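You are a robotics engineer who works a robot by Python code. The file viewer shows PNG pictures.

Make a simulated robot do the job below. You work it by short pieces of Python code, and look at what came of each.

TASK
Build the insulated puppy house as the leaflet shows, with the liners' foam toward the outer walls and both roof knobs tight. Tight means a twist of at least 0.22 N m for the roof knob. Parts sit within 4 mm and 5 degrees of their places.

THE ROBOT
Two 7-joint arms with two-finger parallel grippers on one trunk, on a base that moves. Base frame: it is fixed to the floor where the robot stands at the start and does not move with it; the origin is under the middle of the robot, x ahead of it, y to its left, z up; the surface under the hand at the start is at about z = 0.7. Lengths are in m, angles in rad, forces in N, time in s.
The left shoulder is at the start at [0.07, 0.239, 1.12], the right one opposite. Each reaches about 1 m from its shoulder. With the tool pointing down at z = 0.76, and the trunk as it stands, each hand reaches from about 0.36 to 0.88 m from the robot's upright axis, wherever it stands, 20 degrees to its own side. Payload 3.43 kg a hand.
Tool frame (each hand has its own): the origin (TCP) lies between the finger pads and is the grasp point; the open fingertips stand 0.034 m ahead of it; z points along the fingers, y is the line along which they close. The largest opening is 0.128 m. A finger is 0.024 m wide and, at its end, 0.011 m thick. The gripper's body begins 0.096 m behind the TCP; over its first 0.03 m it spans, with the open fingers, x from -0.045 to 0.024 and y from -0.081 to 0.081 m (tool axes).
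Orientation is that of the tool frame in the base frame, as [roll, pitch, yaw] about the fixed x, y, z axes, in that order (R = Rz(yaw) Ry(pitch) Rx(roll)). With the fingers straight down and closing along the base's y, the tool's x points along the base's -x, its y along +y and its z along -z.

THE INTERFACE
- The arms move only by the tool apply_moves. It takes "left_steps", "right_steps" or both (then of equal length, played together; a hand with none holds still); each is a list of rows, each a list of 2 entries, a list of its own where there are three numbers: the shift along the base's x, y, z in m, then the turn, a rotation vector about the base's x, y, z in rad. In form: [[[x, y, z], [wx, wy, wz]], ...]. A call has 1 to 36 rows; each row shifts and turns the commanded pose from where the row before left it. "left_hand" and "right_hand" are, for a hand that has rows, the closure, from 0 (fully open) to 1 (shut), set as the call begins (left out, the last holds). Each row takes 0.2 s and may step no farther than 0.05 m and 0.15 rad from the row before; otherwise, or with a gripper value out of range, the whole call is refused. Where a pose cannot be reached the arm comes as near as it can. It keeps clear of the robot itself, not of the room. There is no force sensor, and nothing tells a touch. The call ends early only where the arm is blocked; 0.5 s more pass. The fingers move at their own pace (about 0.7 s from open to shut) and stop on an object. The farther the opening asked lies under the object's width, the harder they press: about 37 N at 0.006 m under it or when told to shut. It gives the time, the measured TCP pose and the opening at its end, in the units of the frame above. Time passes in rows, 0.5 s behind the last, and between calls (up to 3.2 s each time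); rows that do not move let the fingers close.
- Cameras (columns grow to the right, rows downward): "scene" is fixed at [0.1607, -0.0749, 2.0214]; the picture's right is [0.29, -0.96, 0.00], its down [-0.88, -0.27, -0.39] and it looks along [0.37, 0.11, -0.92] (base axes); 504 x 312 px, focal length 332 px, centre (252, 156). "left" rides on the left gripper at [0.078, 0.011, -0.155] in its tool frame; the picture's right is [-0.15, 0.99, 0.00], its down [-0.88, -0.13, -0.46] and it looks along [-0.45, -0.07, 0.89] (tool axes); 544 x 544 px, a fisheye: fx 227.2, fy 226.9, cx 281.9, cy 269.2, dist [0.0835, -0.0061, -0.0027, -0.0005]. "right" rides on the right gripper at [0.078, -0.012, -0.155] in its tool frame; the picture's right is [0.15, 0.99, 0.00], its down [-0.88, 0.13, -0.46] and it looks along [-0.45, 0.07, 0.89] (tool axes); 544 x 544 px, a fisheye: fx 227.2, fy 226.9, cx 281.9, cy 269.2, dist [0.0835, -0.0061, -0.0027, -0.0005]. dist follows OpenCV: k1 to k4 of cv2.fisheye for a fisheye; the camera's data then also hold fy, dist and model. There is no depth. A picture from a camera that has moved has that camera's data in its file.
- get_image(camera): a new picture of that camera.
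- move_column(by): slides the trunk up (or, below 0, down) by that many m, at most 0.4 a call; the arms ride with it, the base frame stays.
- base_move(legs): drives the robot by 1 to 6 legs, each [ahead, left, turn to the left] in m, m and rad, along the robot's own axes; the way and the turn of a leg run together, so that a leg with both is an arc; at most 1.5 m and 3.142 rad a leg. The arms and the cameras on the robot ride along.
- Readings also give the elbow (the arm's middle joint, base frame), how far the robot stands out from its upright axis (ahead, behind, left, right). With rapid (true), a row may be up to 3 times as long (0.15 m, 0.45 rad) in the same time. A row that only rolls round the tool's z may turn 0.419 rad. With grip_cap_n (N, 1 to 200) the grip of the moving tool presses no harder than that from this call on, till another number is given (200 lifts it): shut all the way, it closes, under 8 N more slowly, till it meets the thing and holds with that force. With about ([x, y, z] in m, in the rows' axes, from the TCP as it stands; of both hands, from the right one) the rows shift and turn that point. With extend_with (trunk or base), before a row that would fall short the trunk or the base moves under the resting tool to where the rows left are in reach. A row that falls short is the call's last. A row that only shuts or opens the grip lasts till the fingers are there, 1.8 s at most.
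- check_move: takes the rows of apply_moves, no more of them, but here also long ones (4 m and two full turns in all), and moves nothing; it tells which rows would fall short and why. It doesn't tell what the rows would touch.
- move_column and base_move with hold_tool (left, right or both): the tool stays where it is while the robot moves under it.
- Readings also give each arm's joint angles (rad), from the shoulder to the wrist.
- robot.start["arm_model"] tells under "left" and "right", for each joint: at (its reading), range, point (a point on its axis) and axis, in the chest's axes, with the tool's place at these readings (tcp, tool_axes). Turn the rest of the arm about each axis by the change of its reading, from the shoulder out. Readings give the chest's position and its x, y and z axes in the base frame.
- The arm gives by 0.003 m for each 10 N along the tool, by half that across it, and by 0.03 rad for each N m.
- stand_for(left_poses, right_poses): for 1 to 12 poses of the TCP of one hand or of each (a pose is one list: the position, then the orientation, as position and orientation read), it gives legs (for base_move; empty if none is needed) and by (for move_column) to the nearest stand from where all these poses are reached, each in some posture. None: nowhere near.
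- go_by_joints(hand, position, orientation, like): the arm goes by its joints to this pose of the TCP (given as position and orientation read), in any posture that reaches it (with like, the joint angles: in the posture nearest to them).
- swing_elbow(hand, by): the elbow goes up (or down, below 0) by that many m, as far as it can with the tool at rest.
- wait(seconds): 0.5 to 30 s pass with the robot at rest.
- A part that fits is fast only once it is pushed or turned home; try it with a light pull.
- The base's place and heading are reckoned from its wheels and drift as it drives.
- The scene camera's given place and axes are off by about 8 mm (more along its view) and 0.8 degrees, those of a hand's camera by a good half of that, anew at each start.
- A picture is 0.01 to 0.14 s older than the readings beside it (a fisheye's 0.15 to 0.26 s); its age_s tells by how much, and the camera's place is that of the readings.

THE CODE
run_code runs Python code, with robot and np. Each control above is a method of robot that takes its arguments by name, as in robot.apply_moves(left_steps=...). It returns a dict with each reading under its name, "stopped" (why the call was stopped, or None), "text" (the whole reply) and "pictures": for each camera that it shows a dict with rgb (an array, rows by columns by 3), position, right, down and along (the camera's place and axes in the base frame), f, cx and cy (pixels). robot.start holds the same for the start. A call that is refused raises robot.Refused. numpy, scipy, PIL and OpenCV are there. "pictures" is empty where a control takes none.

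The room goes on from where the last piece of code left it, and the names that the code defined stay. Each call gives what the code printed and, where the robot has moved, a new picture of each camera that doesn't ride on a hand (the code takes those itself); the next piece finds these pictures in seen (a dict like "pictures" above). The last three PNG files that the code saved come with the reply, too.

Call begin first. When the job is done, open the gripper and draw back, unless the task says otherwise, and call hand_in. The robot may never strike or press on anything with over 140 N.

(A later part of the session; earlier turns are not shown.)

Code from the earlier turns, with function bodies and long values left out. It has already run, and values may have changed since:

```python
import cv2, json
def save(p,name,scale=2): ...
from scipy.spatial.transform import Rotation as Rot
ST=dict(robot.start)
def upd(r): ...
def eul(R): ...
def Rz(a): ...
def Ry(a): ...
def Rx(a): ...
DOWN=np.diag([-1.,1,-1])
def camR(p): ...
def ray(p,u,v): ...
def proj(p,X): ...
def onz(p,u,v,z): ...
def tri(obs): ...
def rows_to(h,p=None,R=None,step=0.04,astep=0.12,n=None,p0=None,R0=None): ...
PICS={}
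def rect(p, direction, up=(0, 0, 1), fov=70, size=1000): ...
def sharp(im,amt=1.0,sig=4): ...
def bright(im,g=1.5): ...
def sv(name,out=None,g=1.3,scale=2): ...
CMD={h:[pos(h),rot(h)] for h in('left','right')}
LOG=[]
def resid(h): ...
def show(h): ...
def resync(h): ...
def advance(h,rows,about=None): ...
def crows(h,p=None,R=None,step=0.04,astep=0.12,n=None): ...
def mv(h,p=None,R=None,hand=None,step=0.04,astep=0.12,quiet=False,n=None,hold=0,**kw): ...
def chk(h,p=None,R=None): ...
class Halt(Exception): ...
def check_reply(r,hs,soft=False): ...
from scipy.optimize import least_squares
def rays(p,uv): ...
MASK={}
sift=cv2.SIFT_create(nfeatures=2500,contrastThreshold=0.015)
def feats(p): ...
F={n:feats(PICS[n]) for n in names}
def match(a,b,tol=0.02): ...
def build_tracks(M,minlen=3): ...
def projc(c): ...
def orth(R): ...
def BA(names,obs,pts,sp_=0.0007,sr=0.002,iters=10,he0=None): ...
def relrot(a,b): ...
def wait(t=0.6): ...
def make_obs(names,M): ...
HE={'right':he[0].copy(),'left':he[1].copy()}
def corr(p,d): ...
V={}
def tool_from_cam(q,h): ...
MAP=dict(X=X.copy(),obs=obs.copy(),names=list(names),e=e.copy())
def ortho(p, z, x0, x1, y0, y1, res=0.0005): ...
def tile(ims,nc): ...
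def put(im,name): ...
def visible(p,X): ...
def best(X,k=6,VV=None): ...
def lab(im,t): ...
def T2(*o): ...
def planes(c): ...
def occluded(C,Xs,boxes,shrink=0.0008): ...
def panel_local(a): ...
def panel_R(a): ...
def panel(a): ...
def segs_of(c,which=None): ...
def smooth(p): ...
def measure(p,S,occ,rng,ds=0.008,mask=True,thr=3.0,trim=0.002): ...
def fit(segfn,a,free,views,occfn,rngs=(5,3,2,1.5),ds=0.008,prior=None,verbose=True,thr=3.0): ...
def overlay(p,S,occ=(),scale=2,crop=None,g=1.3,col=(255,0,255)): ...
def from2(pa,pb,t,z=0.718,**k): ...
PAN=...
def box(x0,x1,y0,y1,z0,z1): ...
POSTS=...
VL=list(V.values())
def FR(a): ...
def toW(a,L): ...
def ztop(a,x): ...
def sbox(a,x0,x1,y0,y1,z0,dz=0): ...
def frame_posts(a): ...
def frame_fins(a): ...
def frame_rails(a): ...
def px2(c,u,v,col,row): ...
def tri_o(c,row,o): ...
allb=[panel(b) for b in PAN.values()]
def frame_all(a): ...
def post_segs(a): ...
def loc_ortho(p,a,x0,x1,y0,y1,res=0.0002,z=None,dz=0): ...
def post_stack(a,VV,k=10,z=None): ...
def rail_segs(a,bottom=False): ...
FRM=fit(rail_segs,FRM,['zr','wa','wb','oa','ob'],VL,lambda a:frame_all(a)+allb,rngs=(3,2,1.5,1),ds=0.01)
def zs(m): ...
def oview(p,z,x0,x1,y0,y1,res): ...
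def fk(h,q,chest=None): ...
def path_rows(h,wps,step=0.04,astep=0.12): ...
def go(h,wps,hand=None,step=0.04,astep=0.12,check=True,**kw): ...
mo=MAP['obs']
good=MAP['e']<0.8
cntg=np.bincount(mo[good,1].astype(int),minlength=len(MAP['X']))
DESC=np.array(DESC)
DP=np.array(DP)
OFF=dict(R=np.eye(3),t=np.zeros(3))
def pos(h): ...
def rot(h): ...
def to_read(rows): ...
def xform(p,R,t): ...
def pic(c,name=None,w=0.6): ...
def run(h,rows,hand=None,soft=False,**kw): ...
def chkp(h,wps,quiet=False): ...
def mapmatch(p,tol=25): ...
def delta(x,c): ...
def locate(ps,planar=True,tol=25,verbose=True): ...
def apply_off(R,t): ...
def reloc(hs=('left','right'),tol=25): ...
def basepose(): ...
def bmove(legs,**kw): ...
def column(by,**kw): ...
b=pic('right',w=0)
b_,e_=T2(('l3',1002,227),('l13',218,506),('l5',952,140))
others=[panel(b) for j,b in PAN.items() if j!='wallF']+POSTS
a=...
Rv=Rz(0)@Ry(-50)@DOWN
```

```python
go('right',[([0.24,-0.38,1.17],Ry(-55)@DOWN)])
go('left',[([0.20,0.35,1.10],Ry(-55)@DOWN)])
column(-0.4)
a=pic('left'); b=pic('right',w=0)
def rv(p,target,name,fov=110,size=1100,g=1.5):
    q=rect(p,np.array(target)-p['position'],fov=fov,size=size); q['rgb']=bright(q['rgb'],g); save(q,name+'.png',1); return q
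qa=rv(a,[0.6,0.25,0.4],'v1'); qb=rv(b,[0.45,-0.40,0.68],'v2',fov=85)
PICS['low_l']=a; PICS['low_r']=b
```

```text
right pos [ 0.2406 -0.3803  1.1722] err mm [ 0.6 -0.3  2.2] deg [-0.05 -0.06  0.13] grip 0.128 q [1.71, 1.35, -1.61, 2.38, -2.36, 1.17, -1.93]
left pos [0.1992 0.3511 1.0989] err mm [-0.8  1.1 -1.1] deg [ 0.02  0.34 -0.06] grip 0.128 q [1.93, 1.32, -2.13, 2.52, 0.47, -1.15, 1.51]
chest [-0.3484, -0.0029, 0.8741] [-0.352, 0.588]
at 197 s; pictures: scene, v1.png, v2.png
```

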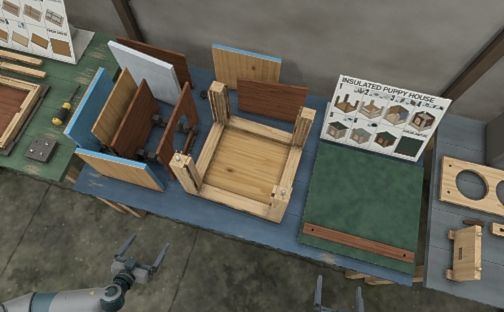

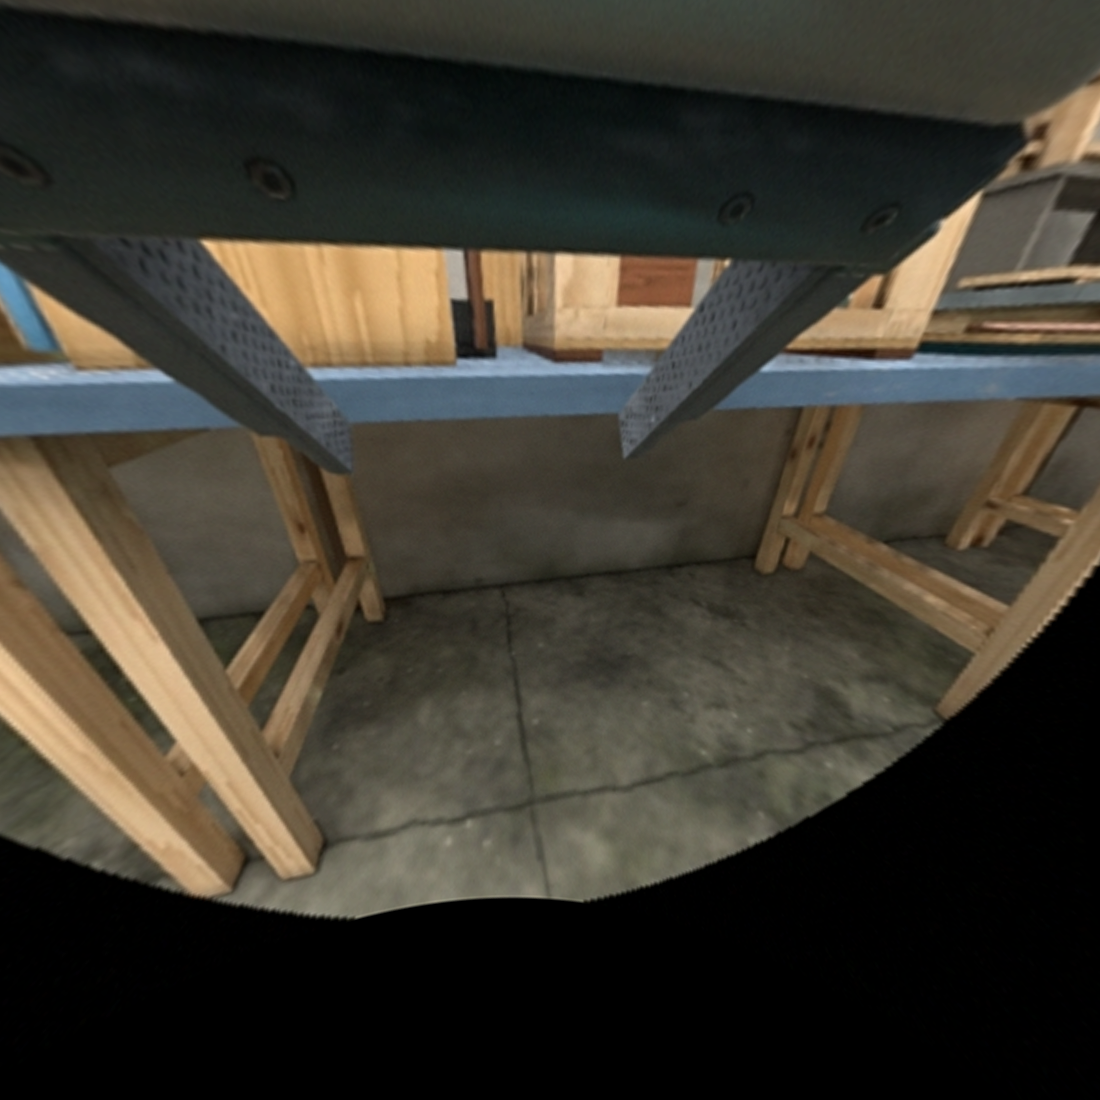

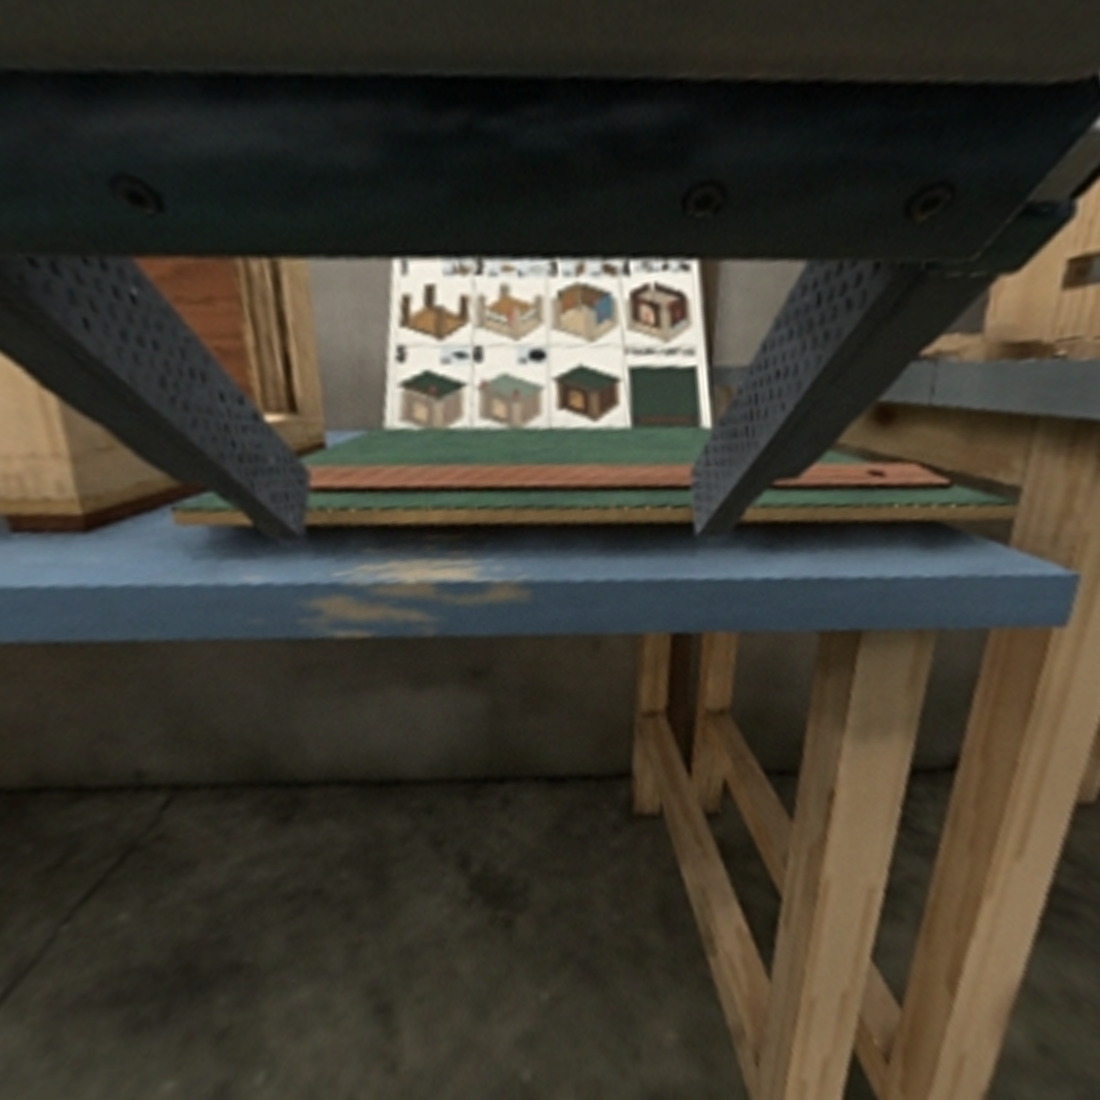

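```python
print('leg L',onz(qa,313,875,0),onz(qa,325,845,0),onz(qa,280,880,0),'leg R',onz(qa,945,718,0),'wall',onz(qa,560,578,0), 'stretcher')
go('right',[([0.27,-0.40,0.70],Ry(-65)@DOWN)])
b=pic('right','low_r2'); print(b['position']); qb=rv(b,[0.45,-0.41,0.71],'v1',fov=85,g=2.2)
go('right',[([0.27,-0.56,0.70],Ry(-65)@DOWN)])
b=pic('right','low_r3'); print(b['position']); qb2=rv(b,[0.45,-0.48,0.71],'v2',fov=85,g=2.2)
```

```text
leg L [0.37   0.6658 0.    ] [0.4093 0.6599 0.    ] [0.3729 0.7129 0.    ] leg R [ 0.4068 -0.581   0.    ] wall [1.0978 0.1178 0.    ] stretcher
right pos [ 0.2713 -0.4005  0.6993] err mm [ 1.3 -0.5 -0.7] deg [-0.04  0.03 -0.17] grip 0.128 q [1.3, 1.36, -1.51, 2.31, -2.87, 0.97, -1.74]
[ 0.0994 -0.409   0.6942]
right pos [ 0.27   -0.561   0.6986] err mm [ 0.  -1.  -1.4] deg [-0.01  0.03 -0.12] grip 0.128 q [1.26, 1.59, -1.48, 2.02, -2.65, 0.48, -2.01]
[ 0.0987 -0.5706  0.6948]
at 202 s; pictures: scene, v1.png, v2.png
```

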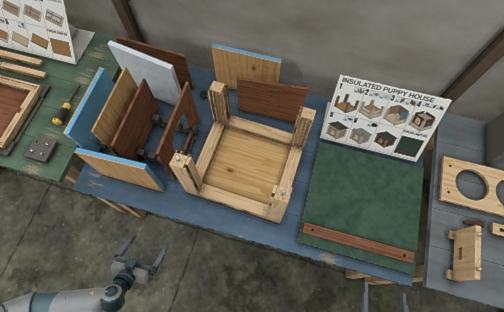

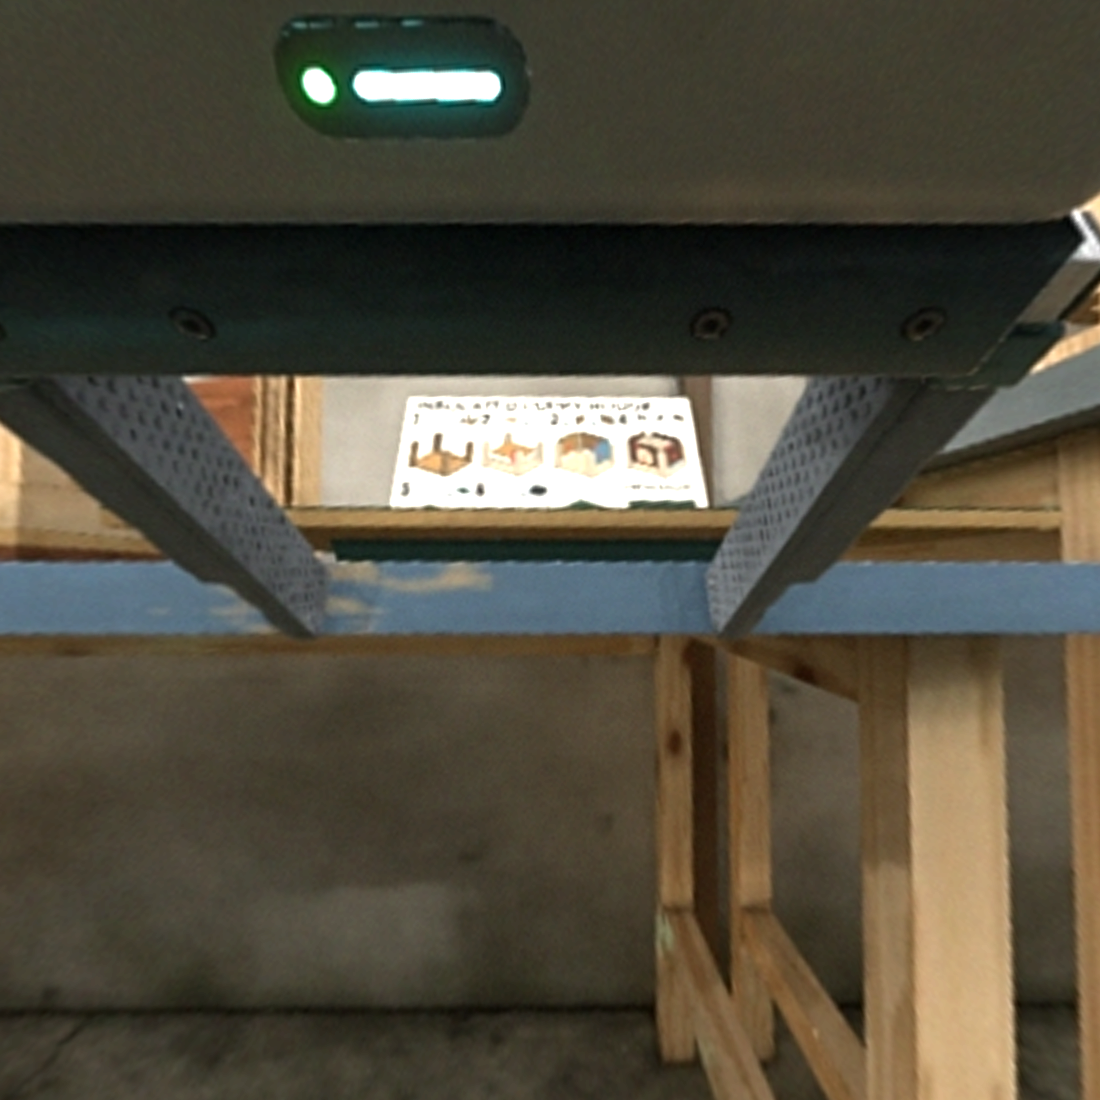

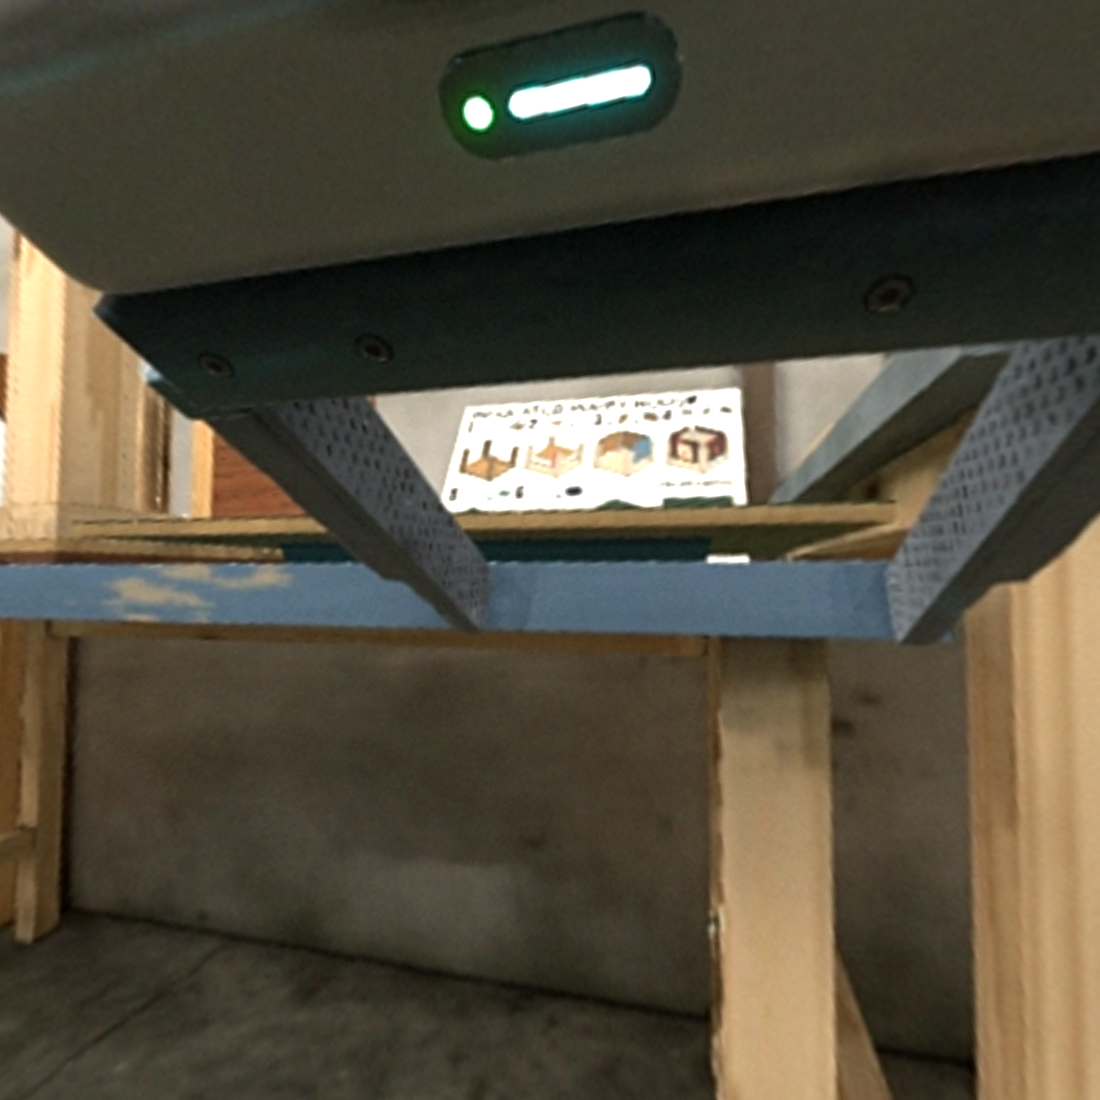

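```python
go('right',[([0.22,-0.45,0.78],Ry(-40)@DOWN)])
column(0.4)
go('right',[([0.22,-0.3,1.12],DOWN),([0.22,-0.15,1.10],DOWN)])
go('left',[([0.22,0.3,1.12],Ry(-20)@DOWN),([0.26,0.14,1.16],Rx(-75)@DOWN)])
a=pic('left','g1'); q=rv(a,pos('right')+[0,0,0.1],'v1',fov=70)
def tgrid(q,h,name,ax=(0,2),g=1):
    im=np.ascontiguousarray(q['rgb'].copy())
    for i in np.arange(-0.15,0.151,0.05):
        for k in np.arange(-0.3,0.051,0.05):
            l=np.zeros(3); l[ax[0]]=i; l[ax[1]]=k; u,v=proj(q,pos(h)+rot(h)@l)
            cv2.circle(im,(int(u),int(v)),2,(255,0,255),-1); cv2.putText(im,'%d,%d'%(round(i*100),round(k*100)),(int(u)+3,int(v)),0,0.4,(255,255,0))
    put(im,name)
tgrid(q,'right','v1')
```

```text
right pos [ 0.2198 -0.4506  0.7785] err mm [-0.2 -0.6 -1.5] deg [-0.07  0.12 -0.15] grip 0.128 q [1.5, 1.41, -1.22, 2.19, -1.91, 1.31, -2.34]
chest [-0.3469, -0.0028, 1.2726] [-0.752, 0.188]
right pos [ 0.2208 -0.1502  1.101 ] err mm [ 0.8 -0.2  1. ] deg [ 0.03 -0.11  0.21] grip 0.128 q [1.58, 0.61, -1.41, 1.88, -1.52, 1.72, -1.87]
left pos [0.2617 0.1418 1.1611] err mm [1.7 1.8 1.1] deg [0.31 0.06 0.26] grip 0.128 q [1.37, 0.97, -1.4, 1.72, 2.66, -0.86, 0.26]
at 217 s; pictures: scene, v1.png
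```

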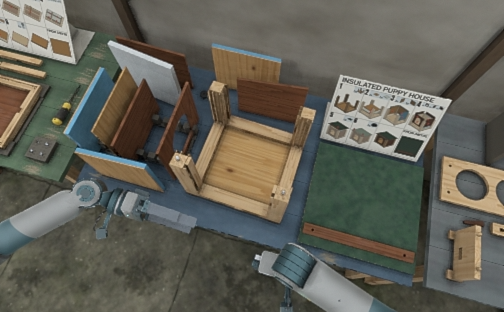

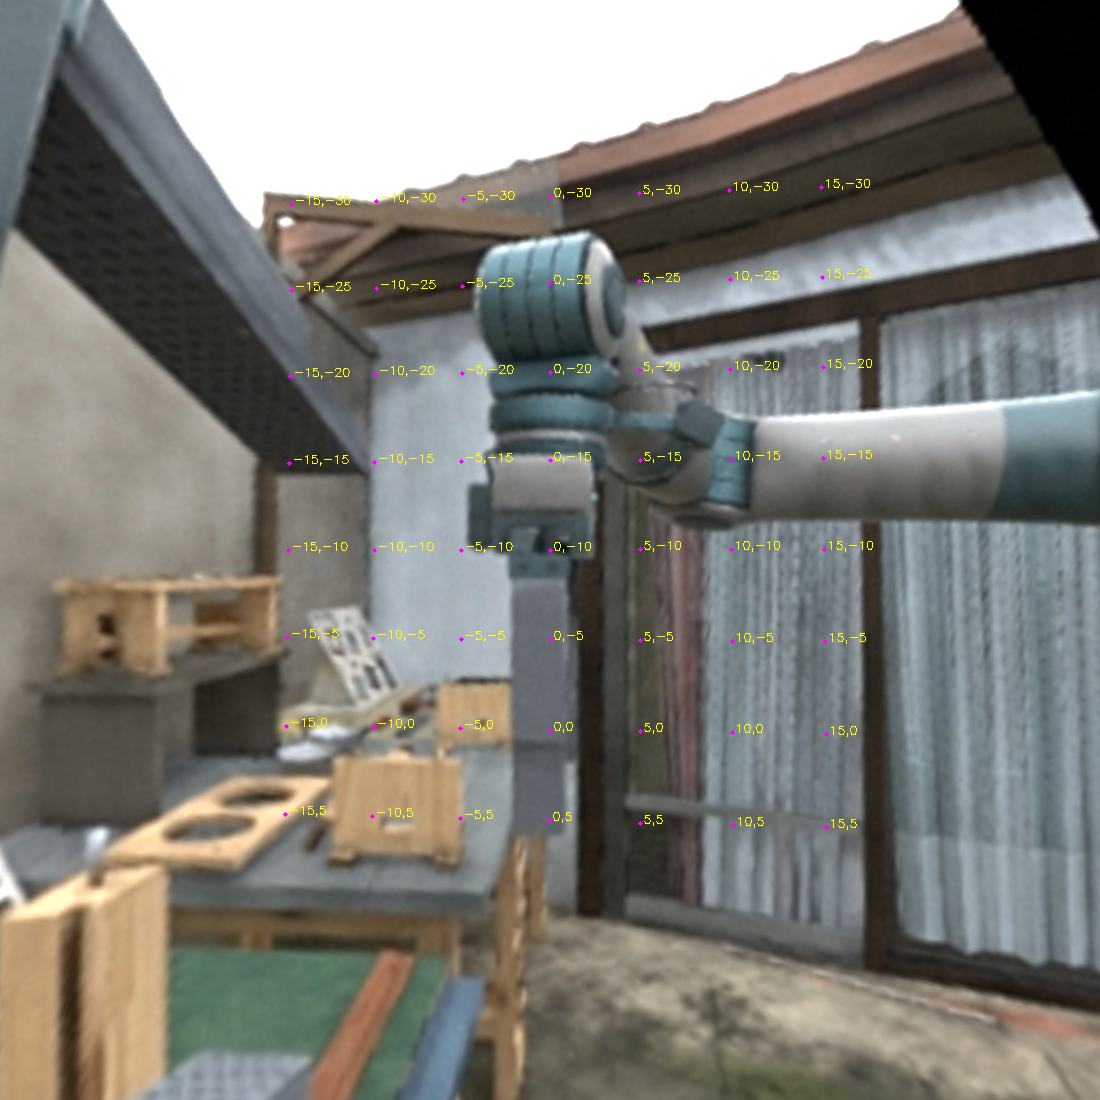

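```python
go('right',[([0.22,-0.05,1.12],Rz(-90)@DOWN)],hand=0.85)
go('left',[([0.24,0.16,1.10],Rx(-75)@DOWN)])
a=pic('left','g2'); q=rv(a,pos('right')+[0,0,0.05],'v1',fov=45)
im=np.ascontiguousarray(q['rgb'].copy())
for i in np.arange(-0.06,0.061,0.02):
    for k in np.arange(-0.14,0.041,0.02):
        u,v=proj(q,pos('right')+rot('right')@[0.012,i,k]); cv2.circle(im,(int(u),int(v)),2,(255,0,255),-1); cv2.putText(im,'%d,%d'%(round(i*100),round(k*100)),(int(u)+3,int(v)),0,0.35,(255,255,0))
put(im,'v1'); pic('right'); sv('right')
```

```text
right pos [ 0.2194 -0.0506  1.1217] err mm [-0.6 -0.6  1.7] deg [-0.4  -0.09 -0.1 ] grip 0.0184 q [1.66, 0.38, -1.45, 1.78, -1.47, 1.71, -0.17]
left pos [0.2413 0.1597 1.1012] err mm [ 1.3 -0.3  1.2] deg [0.25 0.06 0.38] grip 0.128 q [1.1, 0.99, -1.19, 1.74, 2.54, -0.91, 0.24]
at 222 s; pictures: scene, v1.png, right.png
```

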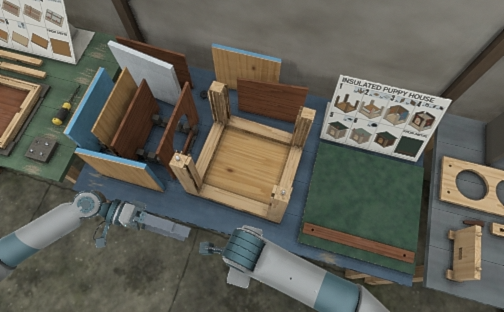

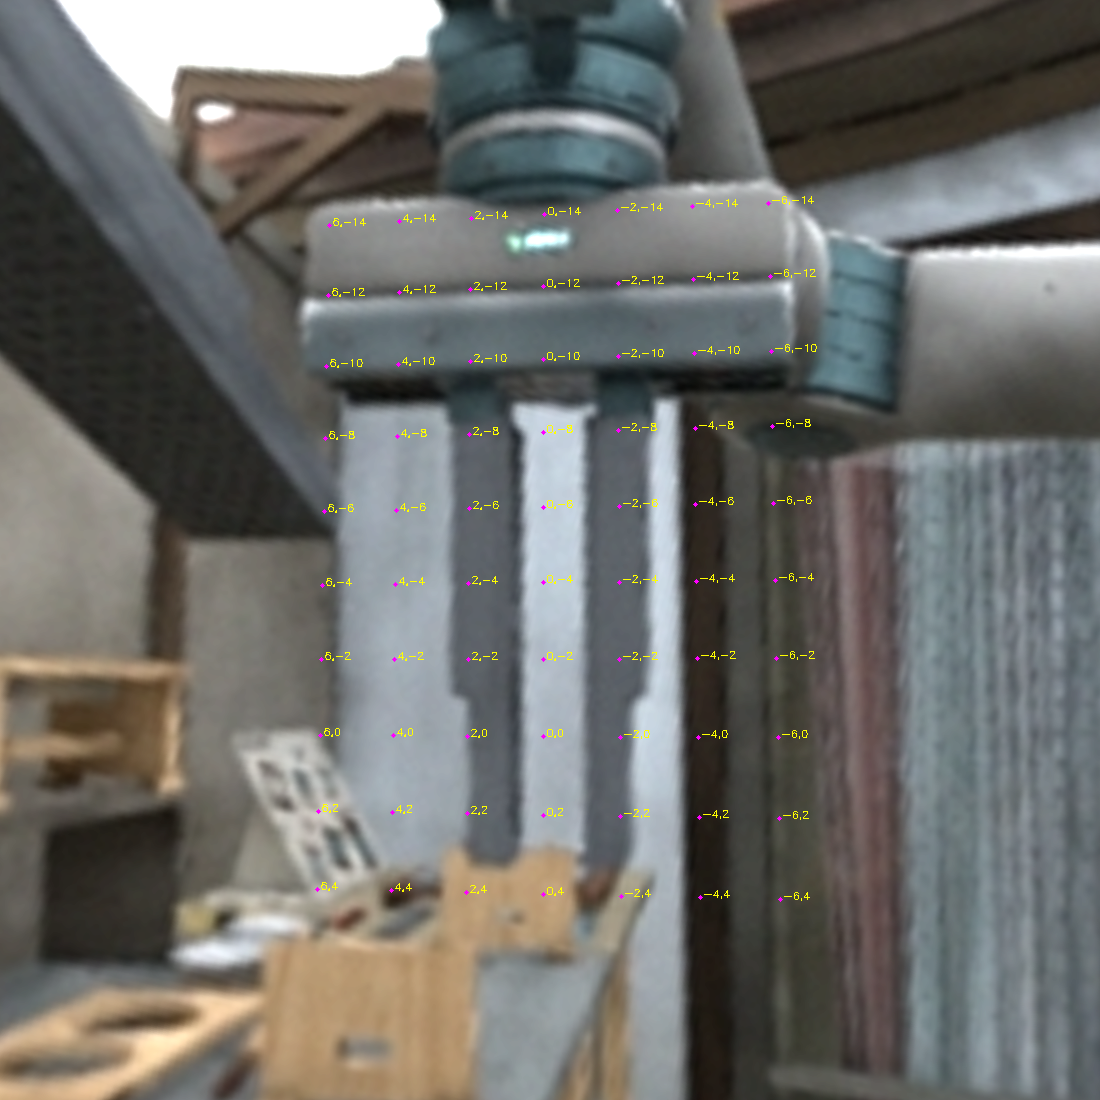

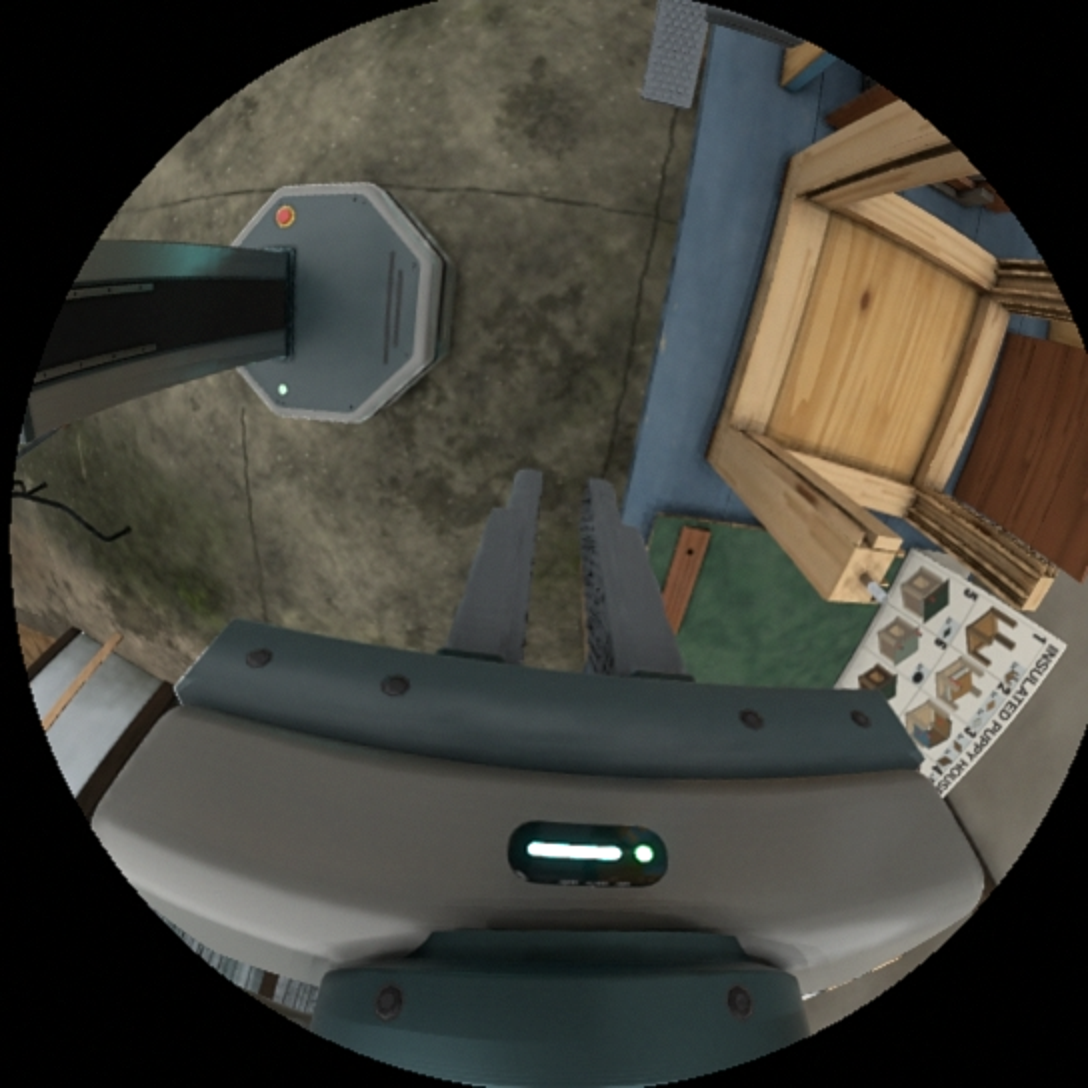

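```python
go('left',[([0.2,0.35,1.15],Rx(-20)@DOWN),([0.2,0.38,1.15],DOWN)])
go('right',[([0.22,-0.15,1.15],Rz(-135)@DOWN),([0.22,-0.15,1.15],Rz(-179)@DOWN)])
bmove([[0.37,0,0]])
ps=reloc()
print(OFF)
def FW(l): return toW(FRM,l)
def slab_pose(th,Ay,Az,g,dx=0):
    # g: in-hand pose of the slab (R,c of its centre in tool axes; slab axes x width, y thickness, z length)
    s_,c_=np.sin(np.radians(th)),np.cos(np.radians(th))
    Rs=FR(FRM)@np.array([[1,0,0],[0,-s_,-c_],[0,c_,-s_]]).T
    cw=FW([dx,Ay,Az])-Rs@[0,g['t']/2,g['L']/2]
    Rt=Rs@g['R'].T
    return cw-Rt@g['c'],Rt
g0=dict(R=np.eye(3),c=np.array([0.02,0,0.144]),t=0.02,L=0.3)
for w in [(90,0,1.09),(90,0.02,0.82),(45,0.115,0.78),(30,0.138,0.74),(12,0.146,0.724)]: print(w,slab_pose(*w,g0)[0])
chkp('right',[slab_pose(90,0,0.88,g0),slab_pose(90,0.02,0.82,g0),slab_pose(65,0.08,0.8,g0),slab_pose(45,0.115,0.78,g0),slab_pose(30,0.138,0.74,g0),slab_pose(12,0.146,0.724,g0)])
```

```text
left pos [0.2008 0.3803 1.1504] err mm [0.8 0.3 0.4] deg [ 0.09 -0.23  0.21] grip 0.128 q [1.74, 1.08, -1.47, 1.88, 1.72, -1.78, 0.83]
right pos [ 0.2203 -0.1501  1.1498] err mm [ 0.3 -0.1 -0.2] deg [ 0.03  0.17 -0.37] grip 0.0184 q [1.74, 0.6, -1.48, 1.85, -1.39, 1.71, 1.25]
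base [ 0.0184 -0.0035  0.002 ] stands out [0.673, 0.299, 0.678, 0.524]
locate: n 653 inl 533 med 0.38 delta mm/mrad [-0.2  6.8  0.   0.   0.   6.1]
locate: n 291 inl 271 med 0.26 delta mm/mrad [ 2.6 -1.2 -0.   0.4  2.5 -1.2]
locate: n 325 inl 277 med 0.4 delta mm/mrad [ 1.6 -0.5  0.2  0.7  2.6  0.2]
{'R': array([[ 1.    , -0.0061,  0.    ],
       [ 0.0061,  1.    ,  0.    ],
       [ 0.    ,  0.    ,  1.    ]]), 't': array([0.0002, 0.003 , 0.    ])}
(90, 0, 1.09) [0.6072 0.083  1.384 ]
(90, 0.02, 0.82) [0.6081 0.103  1.114 ]
(45, 0.115, 0.78) [ 0.6028 -0.0127  0.995 ]
(30, 0.138, 0.74) [ 0.6017 -0.0385  0.8957]
(12, 0.146, 0.724) [ 0.6004 -0.0663  0.7949]
every row is in reach
at 232 s; pictures: scene
```

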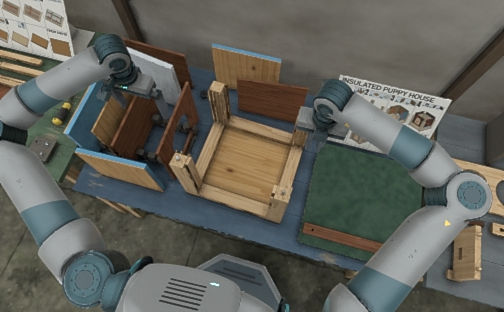

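```python
def segdist_box(a,b,c):
    pl=planes(c); Xs=a+(b-a)*np.linspace(0,1,25)[:,None]
    d=Xs@pl[:,:3].T-pl[:,3]; return np.sqrt((np.maximum(d,0)**2).sum(1)).min()
def armpts(h):
    t_,R_,pp,_=fk(h,ST[h+'_joint angles']); return (pp-t_)@OFF['R'].T+pos(h)
def obstacles():
    ob={k:panel(b) for k,b in PAN.items()}
    for i,c in enumerate(frame_posts(FRM)):
        c=c.copy(); m=c.mean(0); c[:,:2]=m[:2]+(c[:,:2]-m[:2])*1.5
        if i<2: c[4:,2]+=0.035
        ob['post%d'%i]=c
    ob['table']=box(.335,1.05,-.645,.74,.67,.704); ob['leaflet']=np.array([[.85,-.62,.7],[1.04,-.62,.7],[1.04,-.18,.7],[.85,-.18,.7],[1.02,-.62,.95],[1.04,-.62,.95],[1.04,-.18,.95],[1.02,-.18,.95]])
    ob.update(EXTRA); return ob
EXTRA={'roof':box(.38,.82,-.64,-.2,.704,.733)}
def clear(h,pp=None):
    pp=armpts(h) if pp is None else pp; out=[]
    for nm,a,b,r_ in(('upper',pp[1],pp[3],.06),('fore',pp[3],pp[5],.05)):
        d={k:segdist_box(a,b,c)-r_ for k,c in obstacles().items()}; k=min(d,key=d.get); out.append('%s %.3f %s'%(nm,d[k],k))
    print(h,'elbow',pp[3].round(3),'wrist',pp[5].round(3),out)
go('right',[slab_pose(90,0,0.88,g0),slab_pose(90,0.02,0.82,g0),slab_pose(65,0.08,0.8,g0)]); clear('right')
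go('right',[slab_pose(45,0.115,0.78,g0)]); clear('right')
go('left',[([0.55,0.25,1.15],Rx(-25)@DOWN)]); pic('left'); sv('left'); pic('right'); sv('right')
```

```text
right pos [0.6058 0.0381 1.0703] err mm [ 0.7  0.2 -0.4] deg [0.07 0.05 0.12] grip 0.0184 q [1.48, 0.42, -1.41, 1.78, -1.55, 1.27, 1.39]
right elbow [ 0.497 -0.381  1.24 ] wrist [ 0.601 -0.062  1.284] ['upper 0.217 post0', 'fore 0.182 post0']
right pos [ 0.604  -0.0123  0.994 ] err mm [ 1.2  0.4 -1. ] deg [ 0.18 -0.12 -0.28] grip 0.0184 q [1.19, 0.66, -1.33, 1.85, -1.53, 0.92, 1.1]
right elbow [ 0.429 -0.474  1.142] wrist [ 0.595 -0.18   1.16 ] ['upper 0.243 post0', 'fore 0.111 post0']
left pos [0.5504 0.2502 1.1493] err mm [ 0.4  0.2 -0.7] deg [0.04 0.23 0.03] grip 0.128 q [1.6, 1.04, -1.35, 1.98, 1.94, -1.43, 0.96]
at 238 s; pictures: scene, left.png, right.png
```

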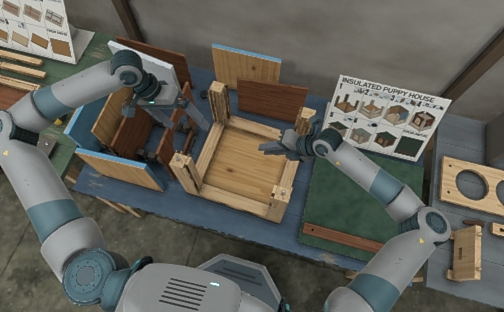

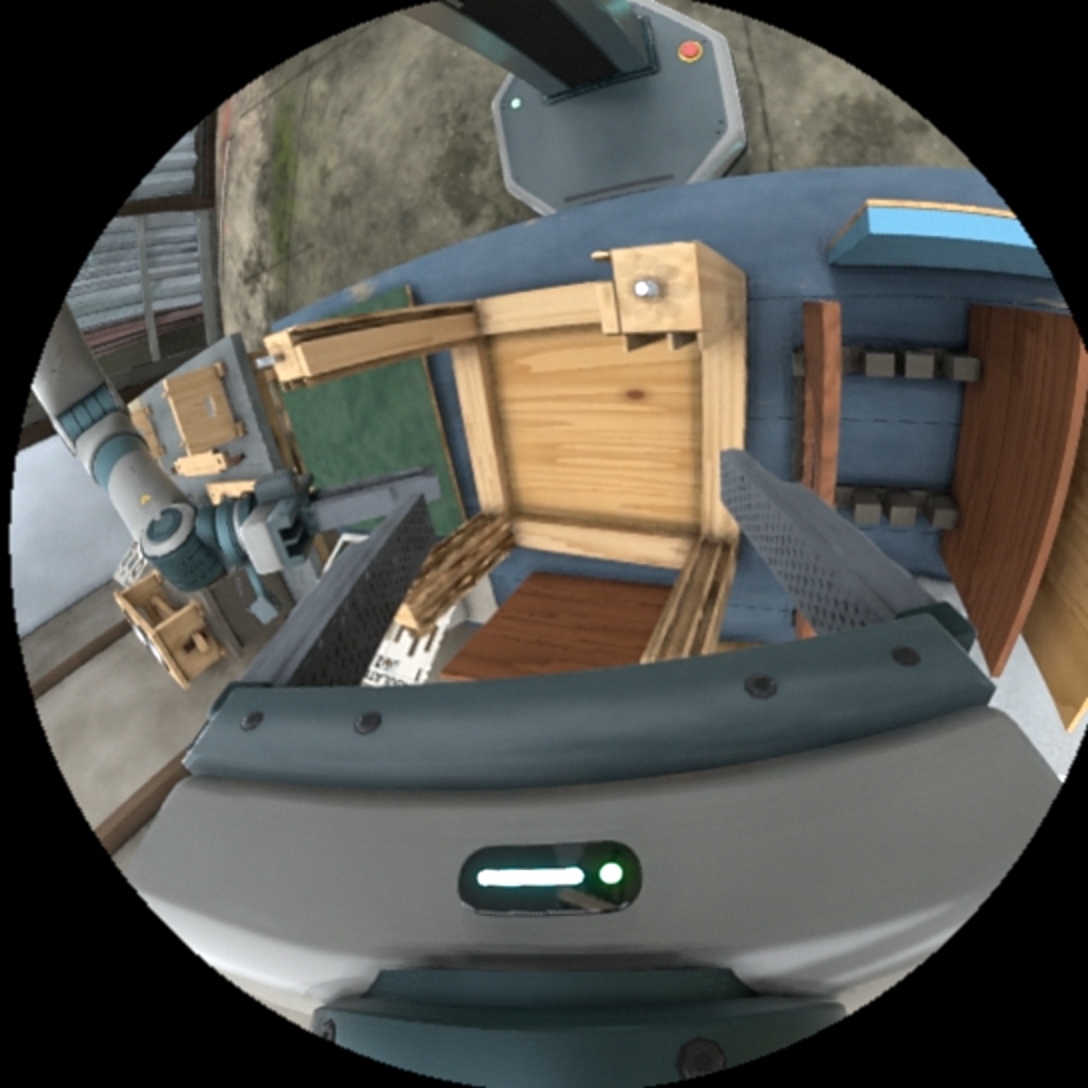

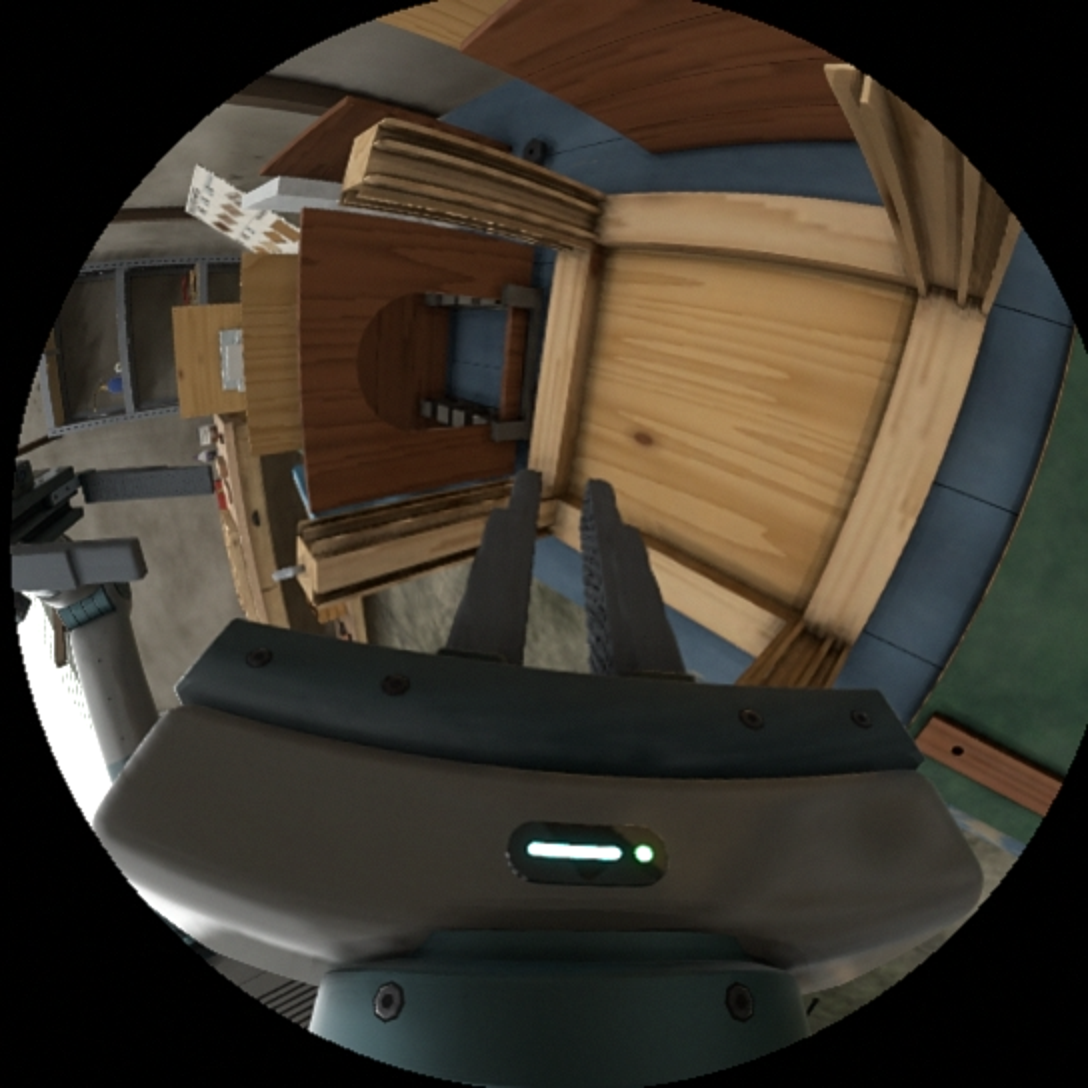

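```python
near=[PICS['right']]
go('right',[slab_pose(30,0.138,0.74,g0)]); clear('right'); near.append(pic('right'))
go('right',[slab_pose(14,0.146,0.724,g0)]); clear('right'); near.append(pic('right')); sv('right')
go('left',[([0.66,0.2,1.15],Rx(-30)@DOWN)]); pic('left'); rv(PICS['left'],FW([0,-0.15,0.8]),'v1',fov=70,g=1.1)
near2=[]
for p in near:
    p['mask']=MASK['right'].copy(); p['mask'][225:,215:350]=0
    R,t=locate([p],False,8); near2.append(xform(p,R,t))
b=fit(rail_segs,FRM,['x','y','zr','wa','wb','oa','ob'],near2,lambda a:frame_all(a)+allb,rngs=(2,1.5,1),ds=0.005)
put(overlay(near2[2],np.concatenate([rail_segs(FRM)]+[segs_of(c) for c in frame_fins(FRM)]),frame_all(FRM),scale=3,crop=(100,0,544,340),g=1.6),'v2')
```

```text
right pos [ 0.6041 -0.0376  0.8954] err mm [ 2.4  0.9 -0.3] deg [0.26 0.1  0.18] grip 0.0184 q [0.85, 0.7, -1.2, 1.67, -1.26, 0.74, 0.52]
right elbow [ 0.364 -0.487  1.051] wrist [ 0.595 -0.243  1.012] ['upper 0.250 post0', 'fore 0.106 post0']
right pos [ 0.6016 -0.0625  0.8056] err mm [1.1 1.2 0.8] deg [ 0.02  0.17 -0.1 ] grip 0.0184 q [0.56, 0.57, -0.94, 1.31, -0.89, 0.93, -0.13]
right elbow [ 0.307 -0.444  0.965] wrist [ 0.591 -0.291  0.862] ['upper 0.183 roof', 'fore 0.079 roof']
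left pos [0.6626 0.1999 1.1492] err mm [ 2.6 -0.1 -0.8] deg [-0.06  0.17  0.03] grip 0.128 q [1.6, 0.81, -1.39, 1.61, 1.96, -1.39, 0.8]
locate: n 91 inl 59 med 0.48 delta mm/mrad [-1.5  0.2 -0.  -1.2 -1.  -0.6]
locate: n 37 inl 20 med 0.47 delta mm/mrad [ 1.1 -1.8  0.6  5.5  0.2 -0.7]
locate: n 15 inl 9 med 0.26 delta mm/mrad [ 0.8  3.3 -4.7 11.4 -0.5 -0.7]
n 653 med 0.2 x=0.6268(0.0002) y=0.0722(0.0002) zr=0.7487(0.0001) wa=0.1409(0.0002) wb=0.1519(0.0002) oa=0.1886(0.0002) ob=0.1996(0.0002)
at 244 s; pictures: scene, right.png, v1.png, v2.png
```

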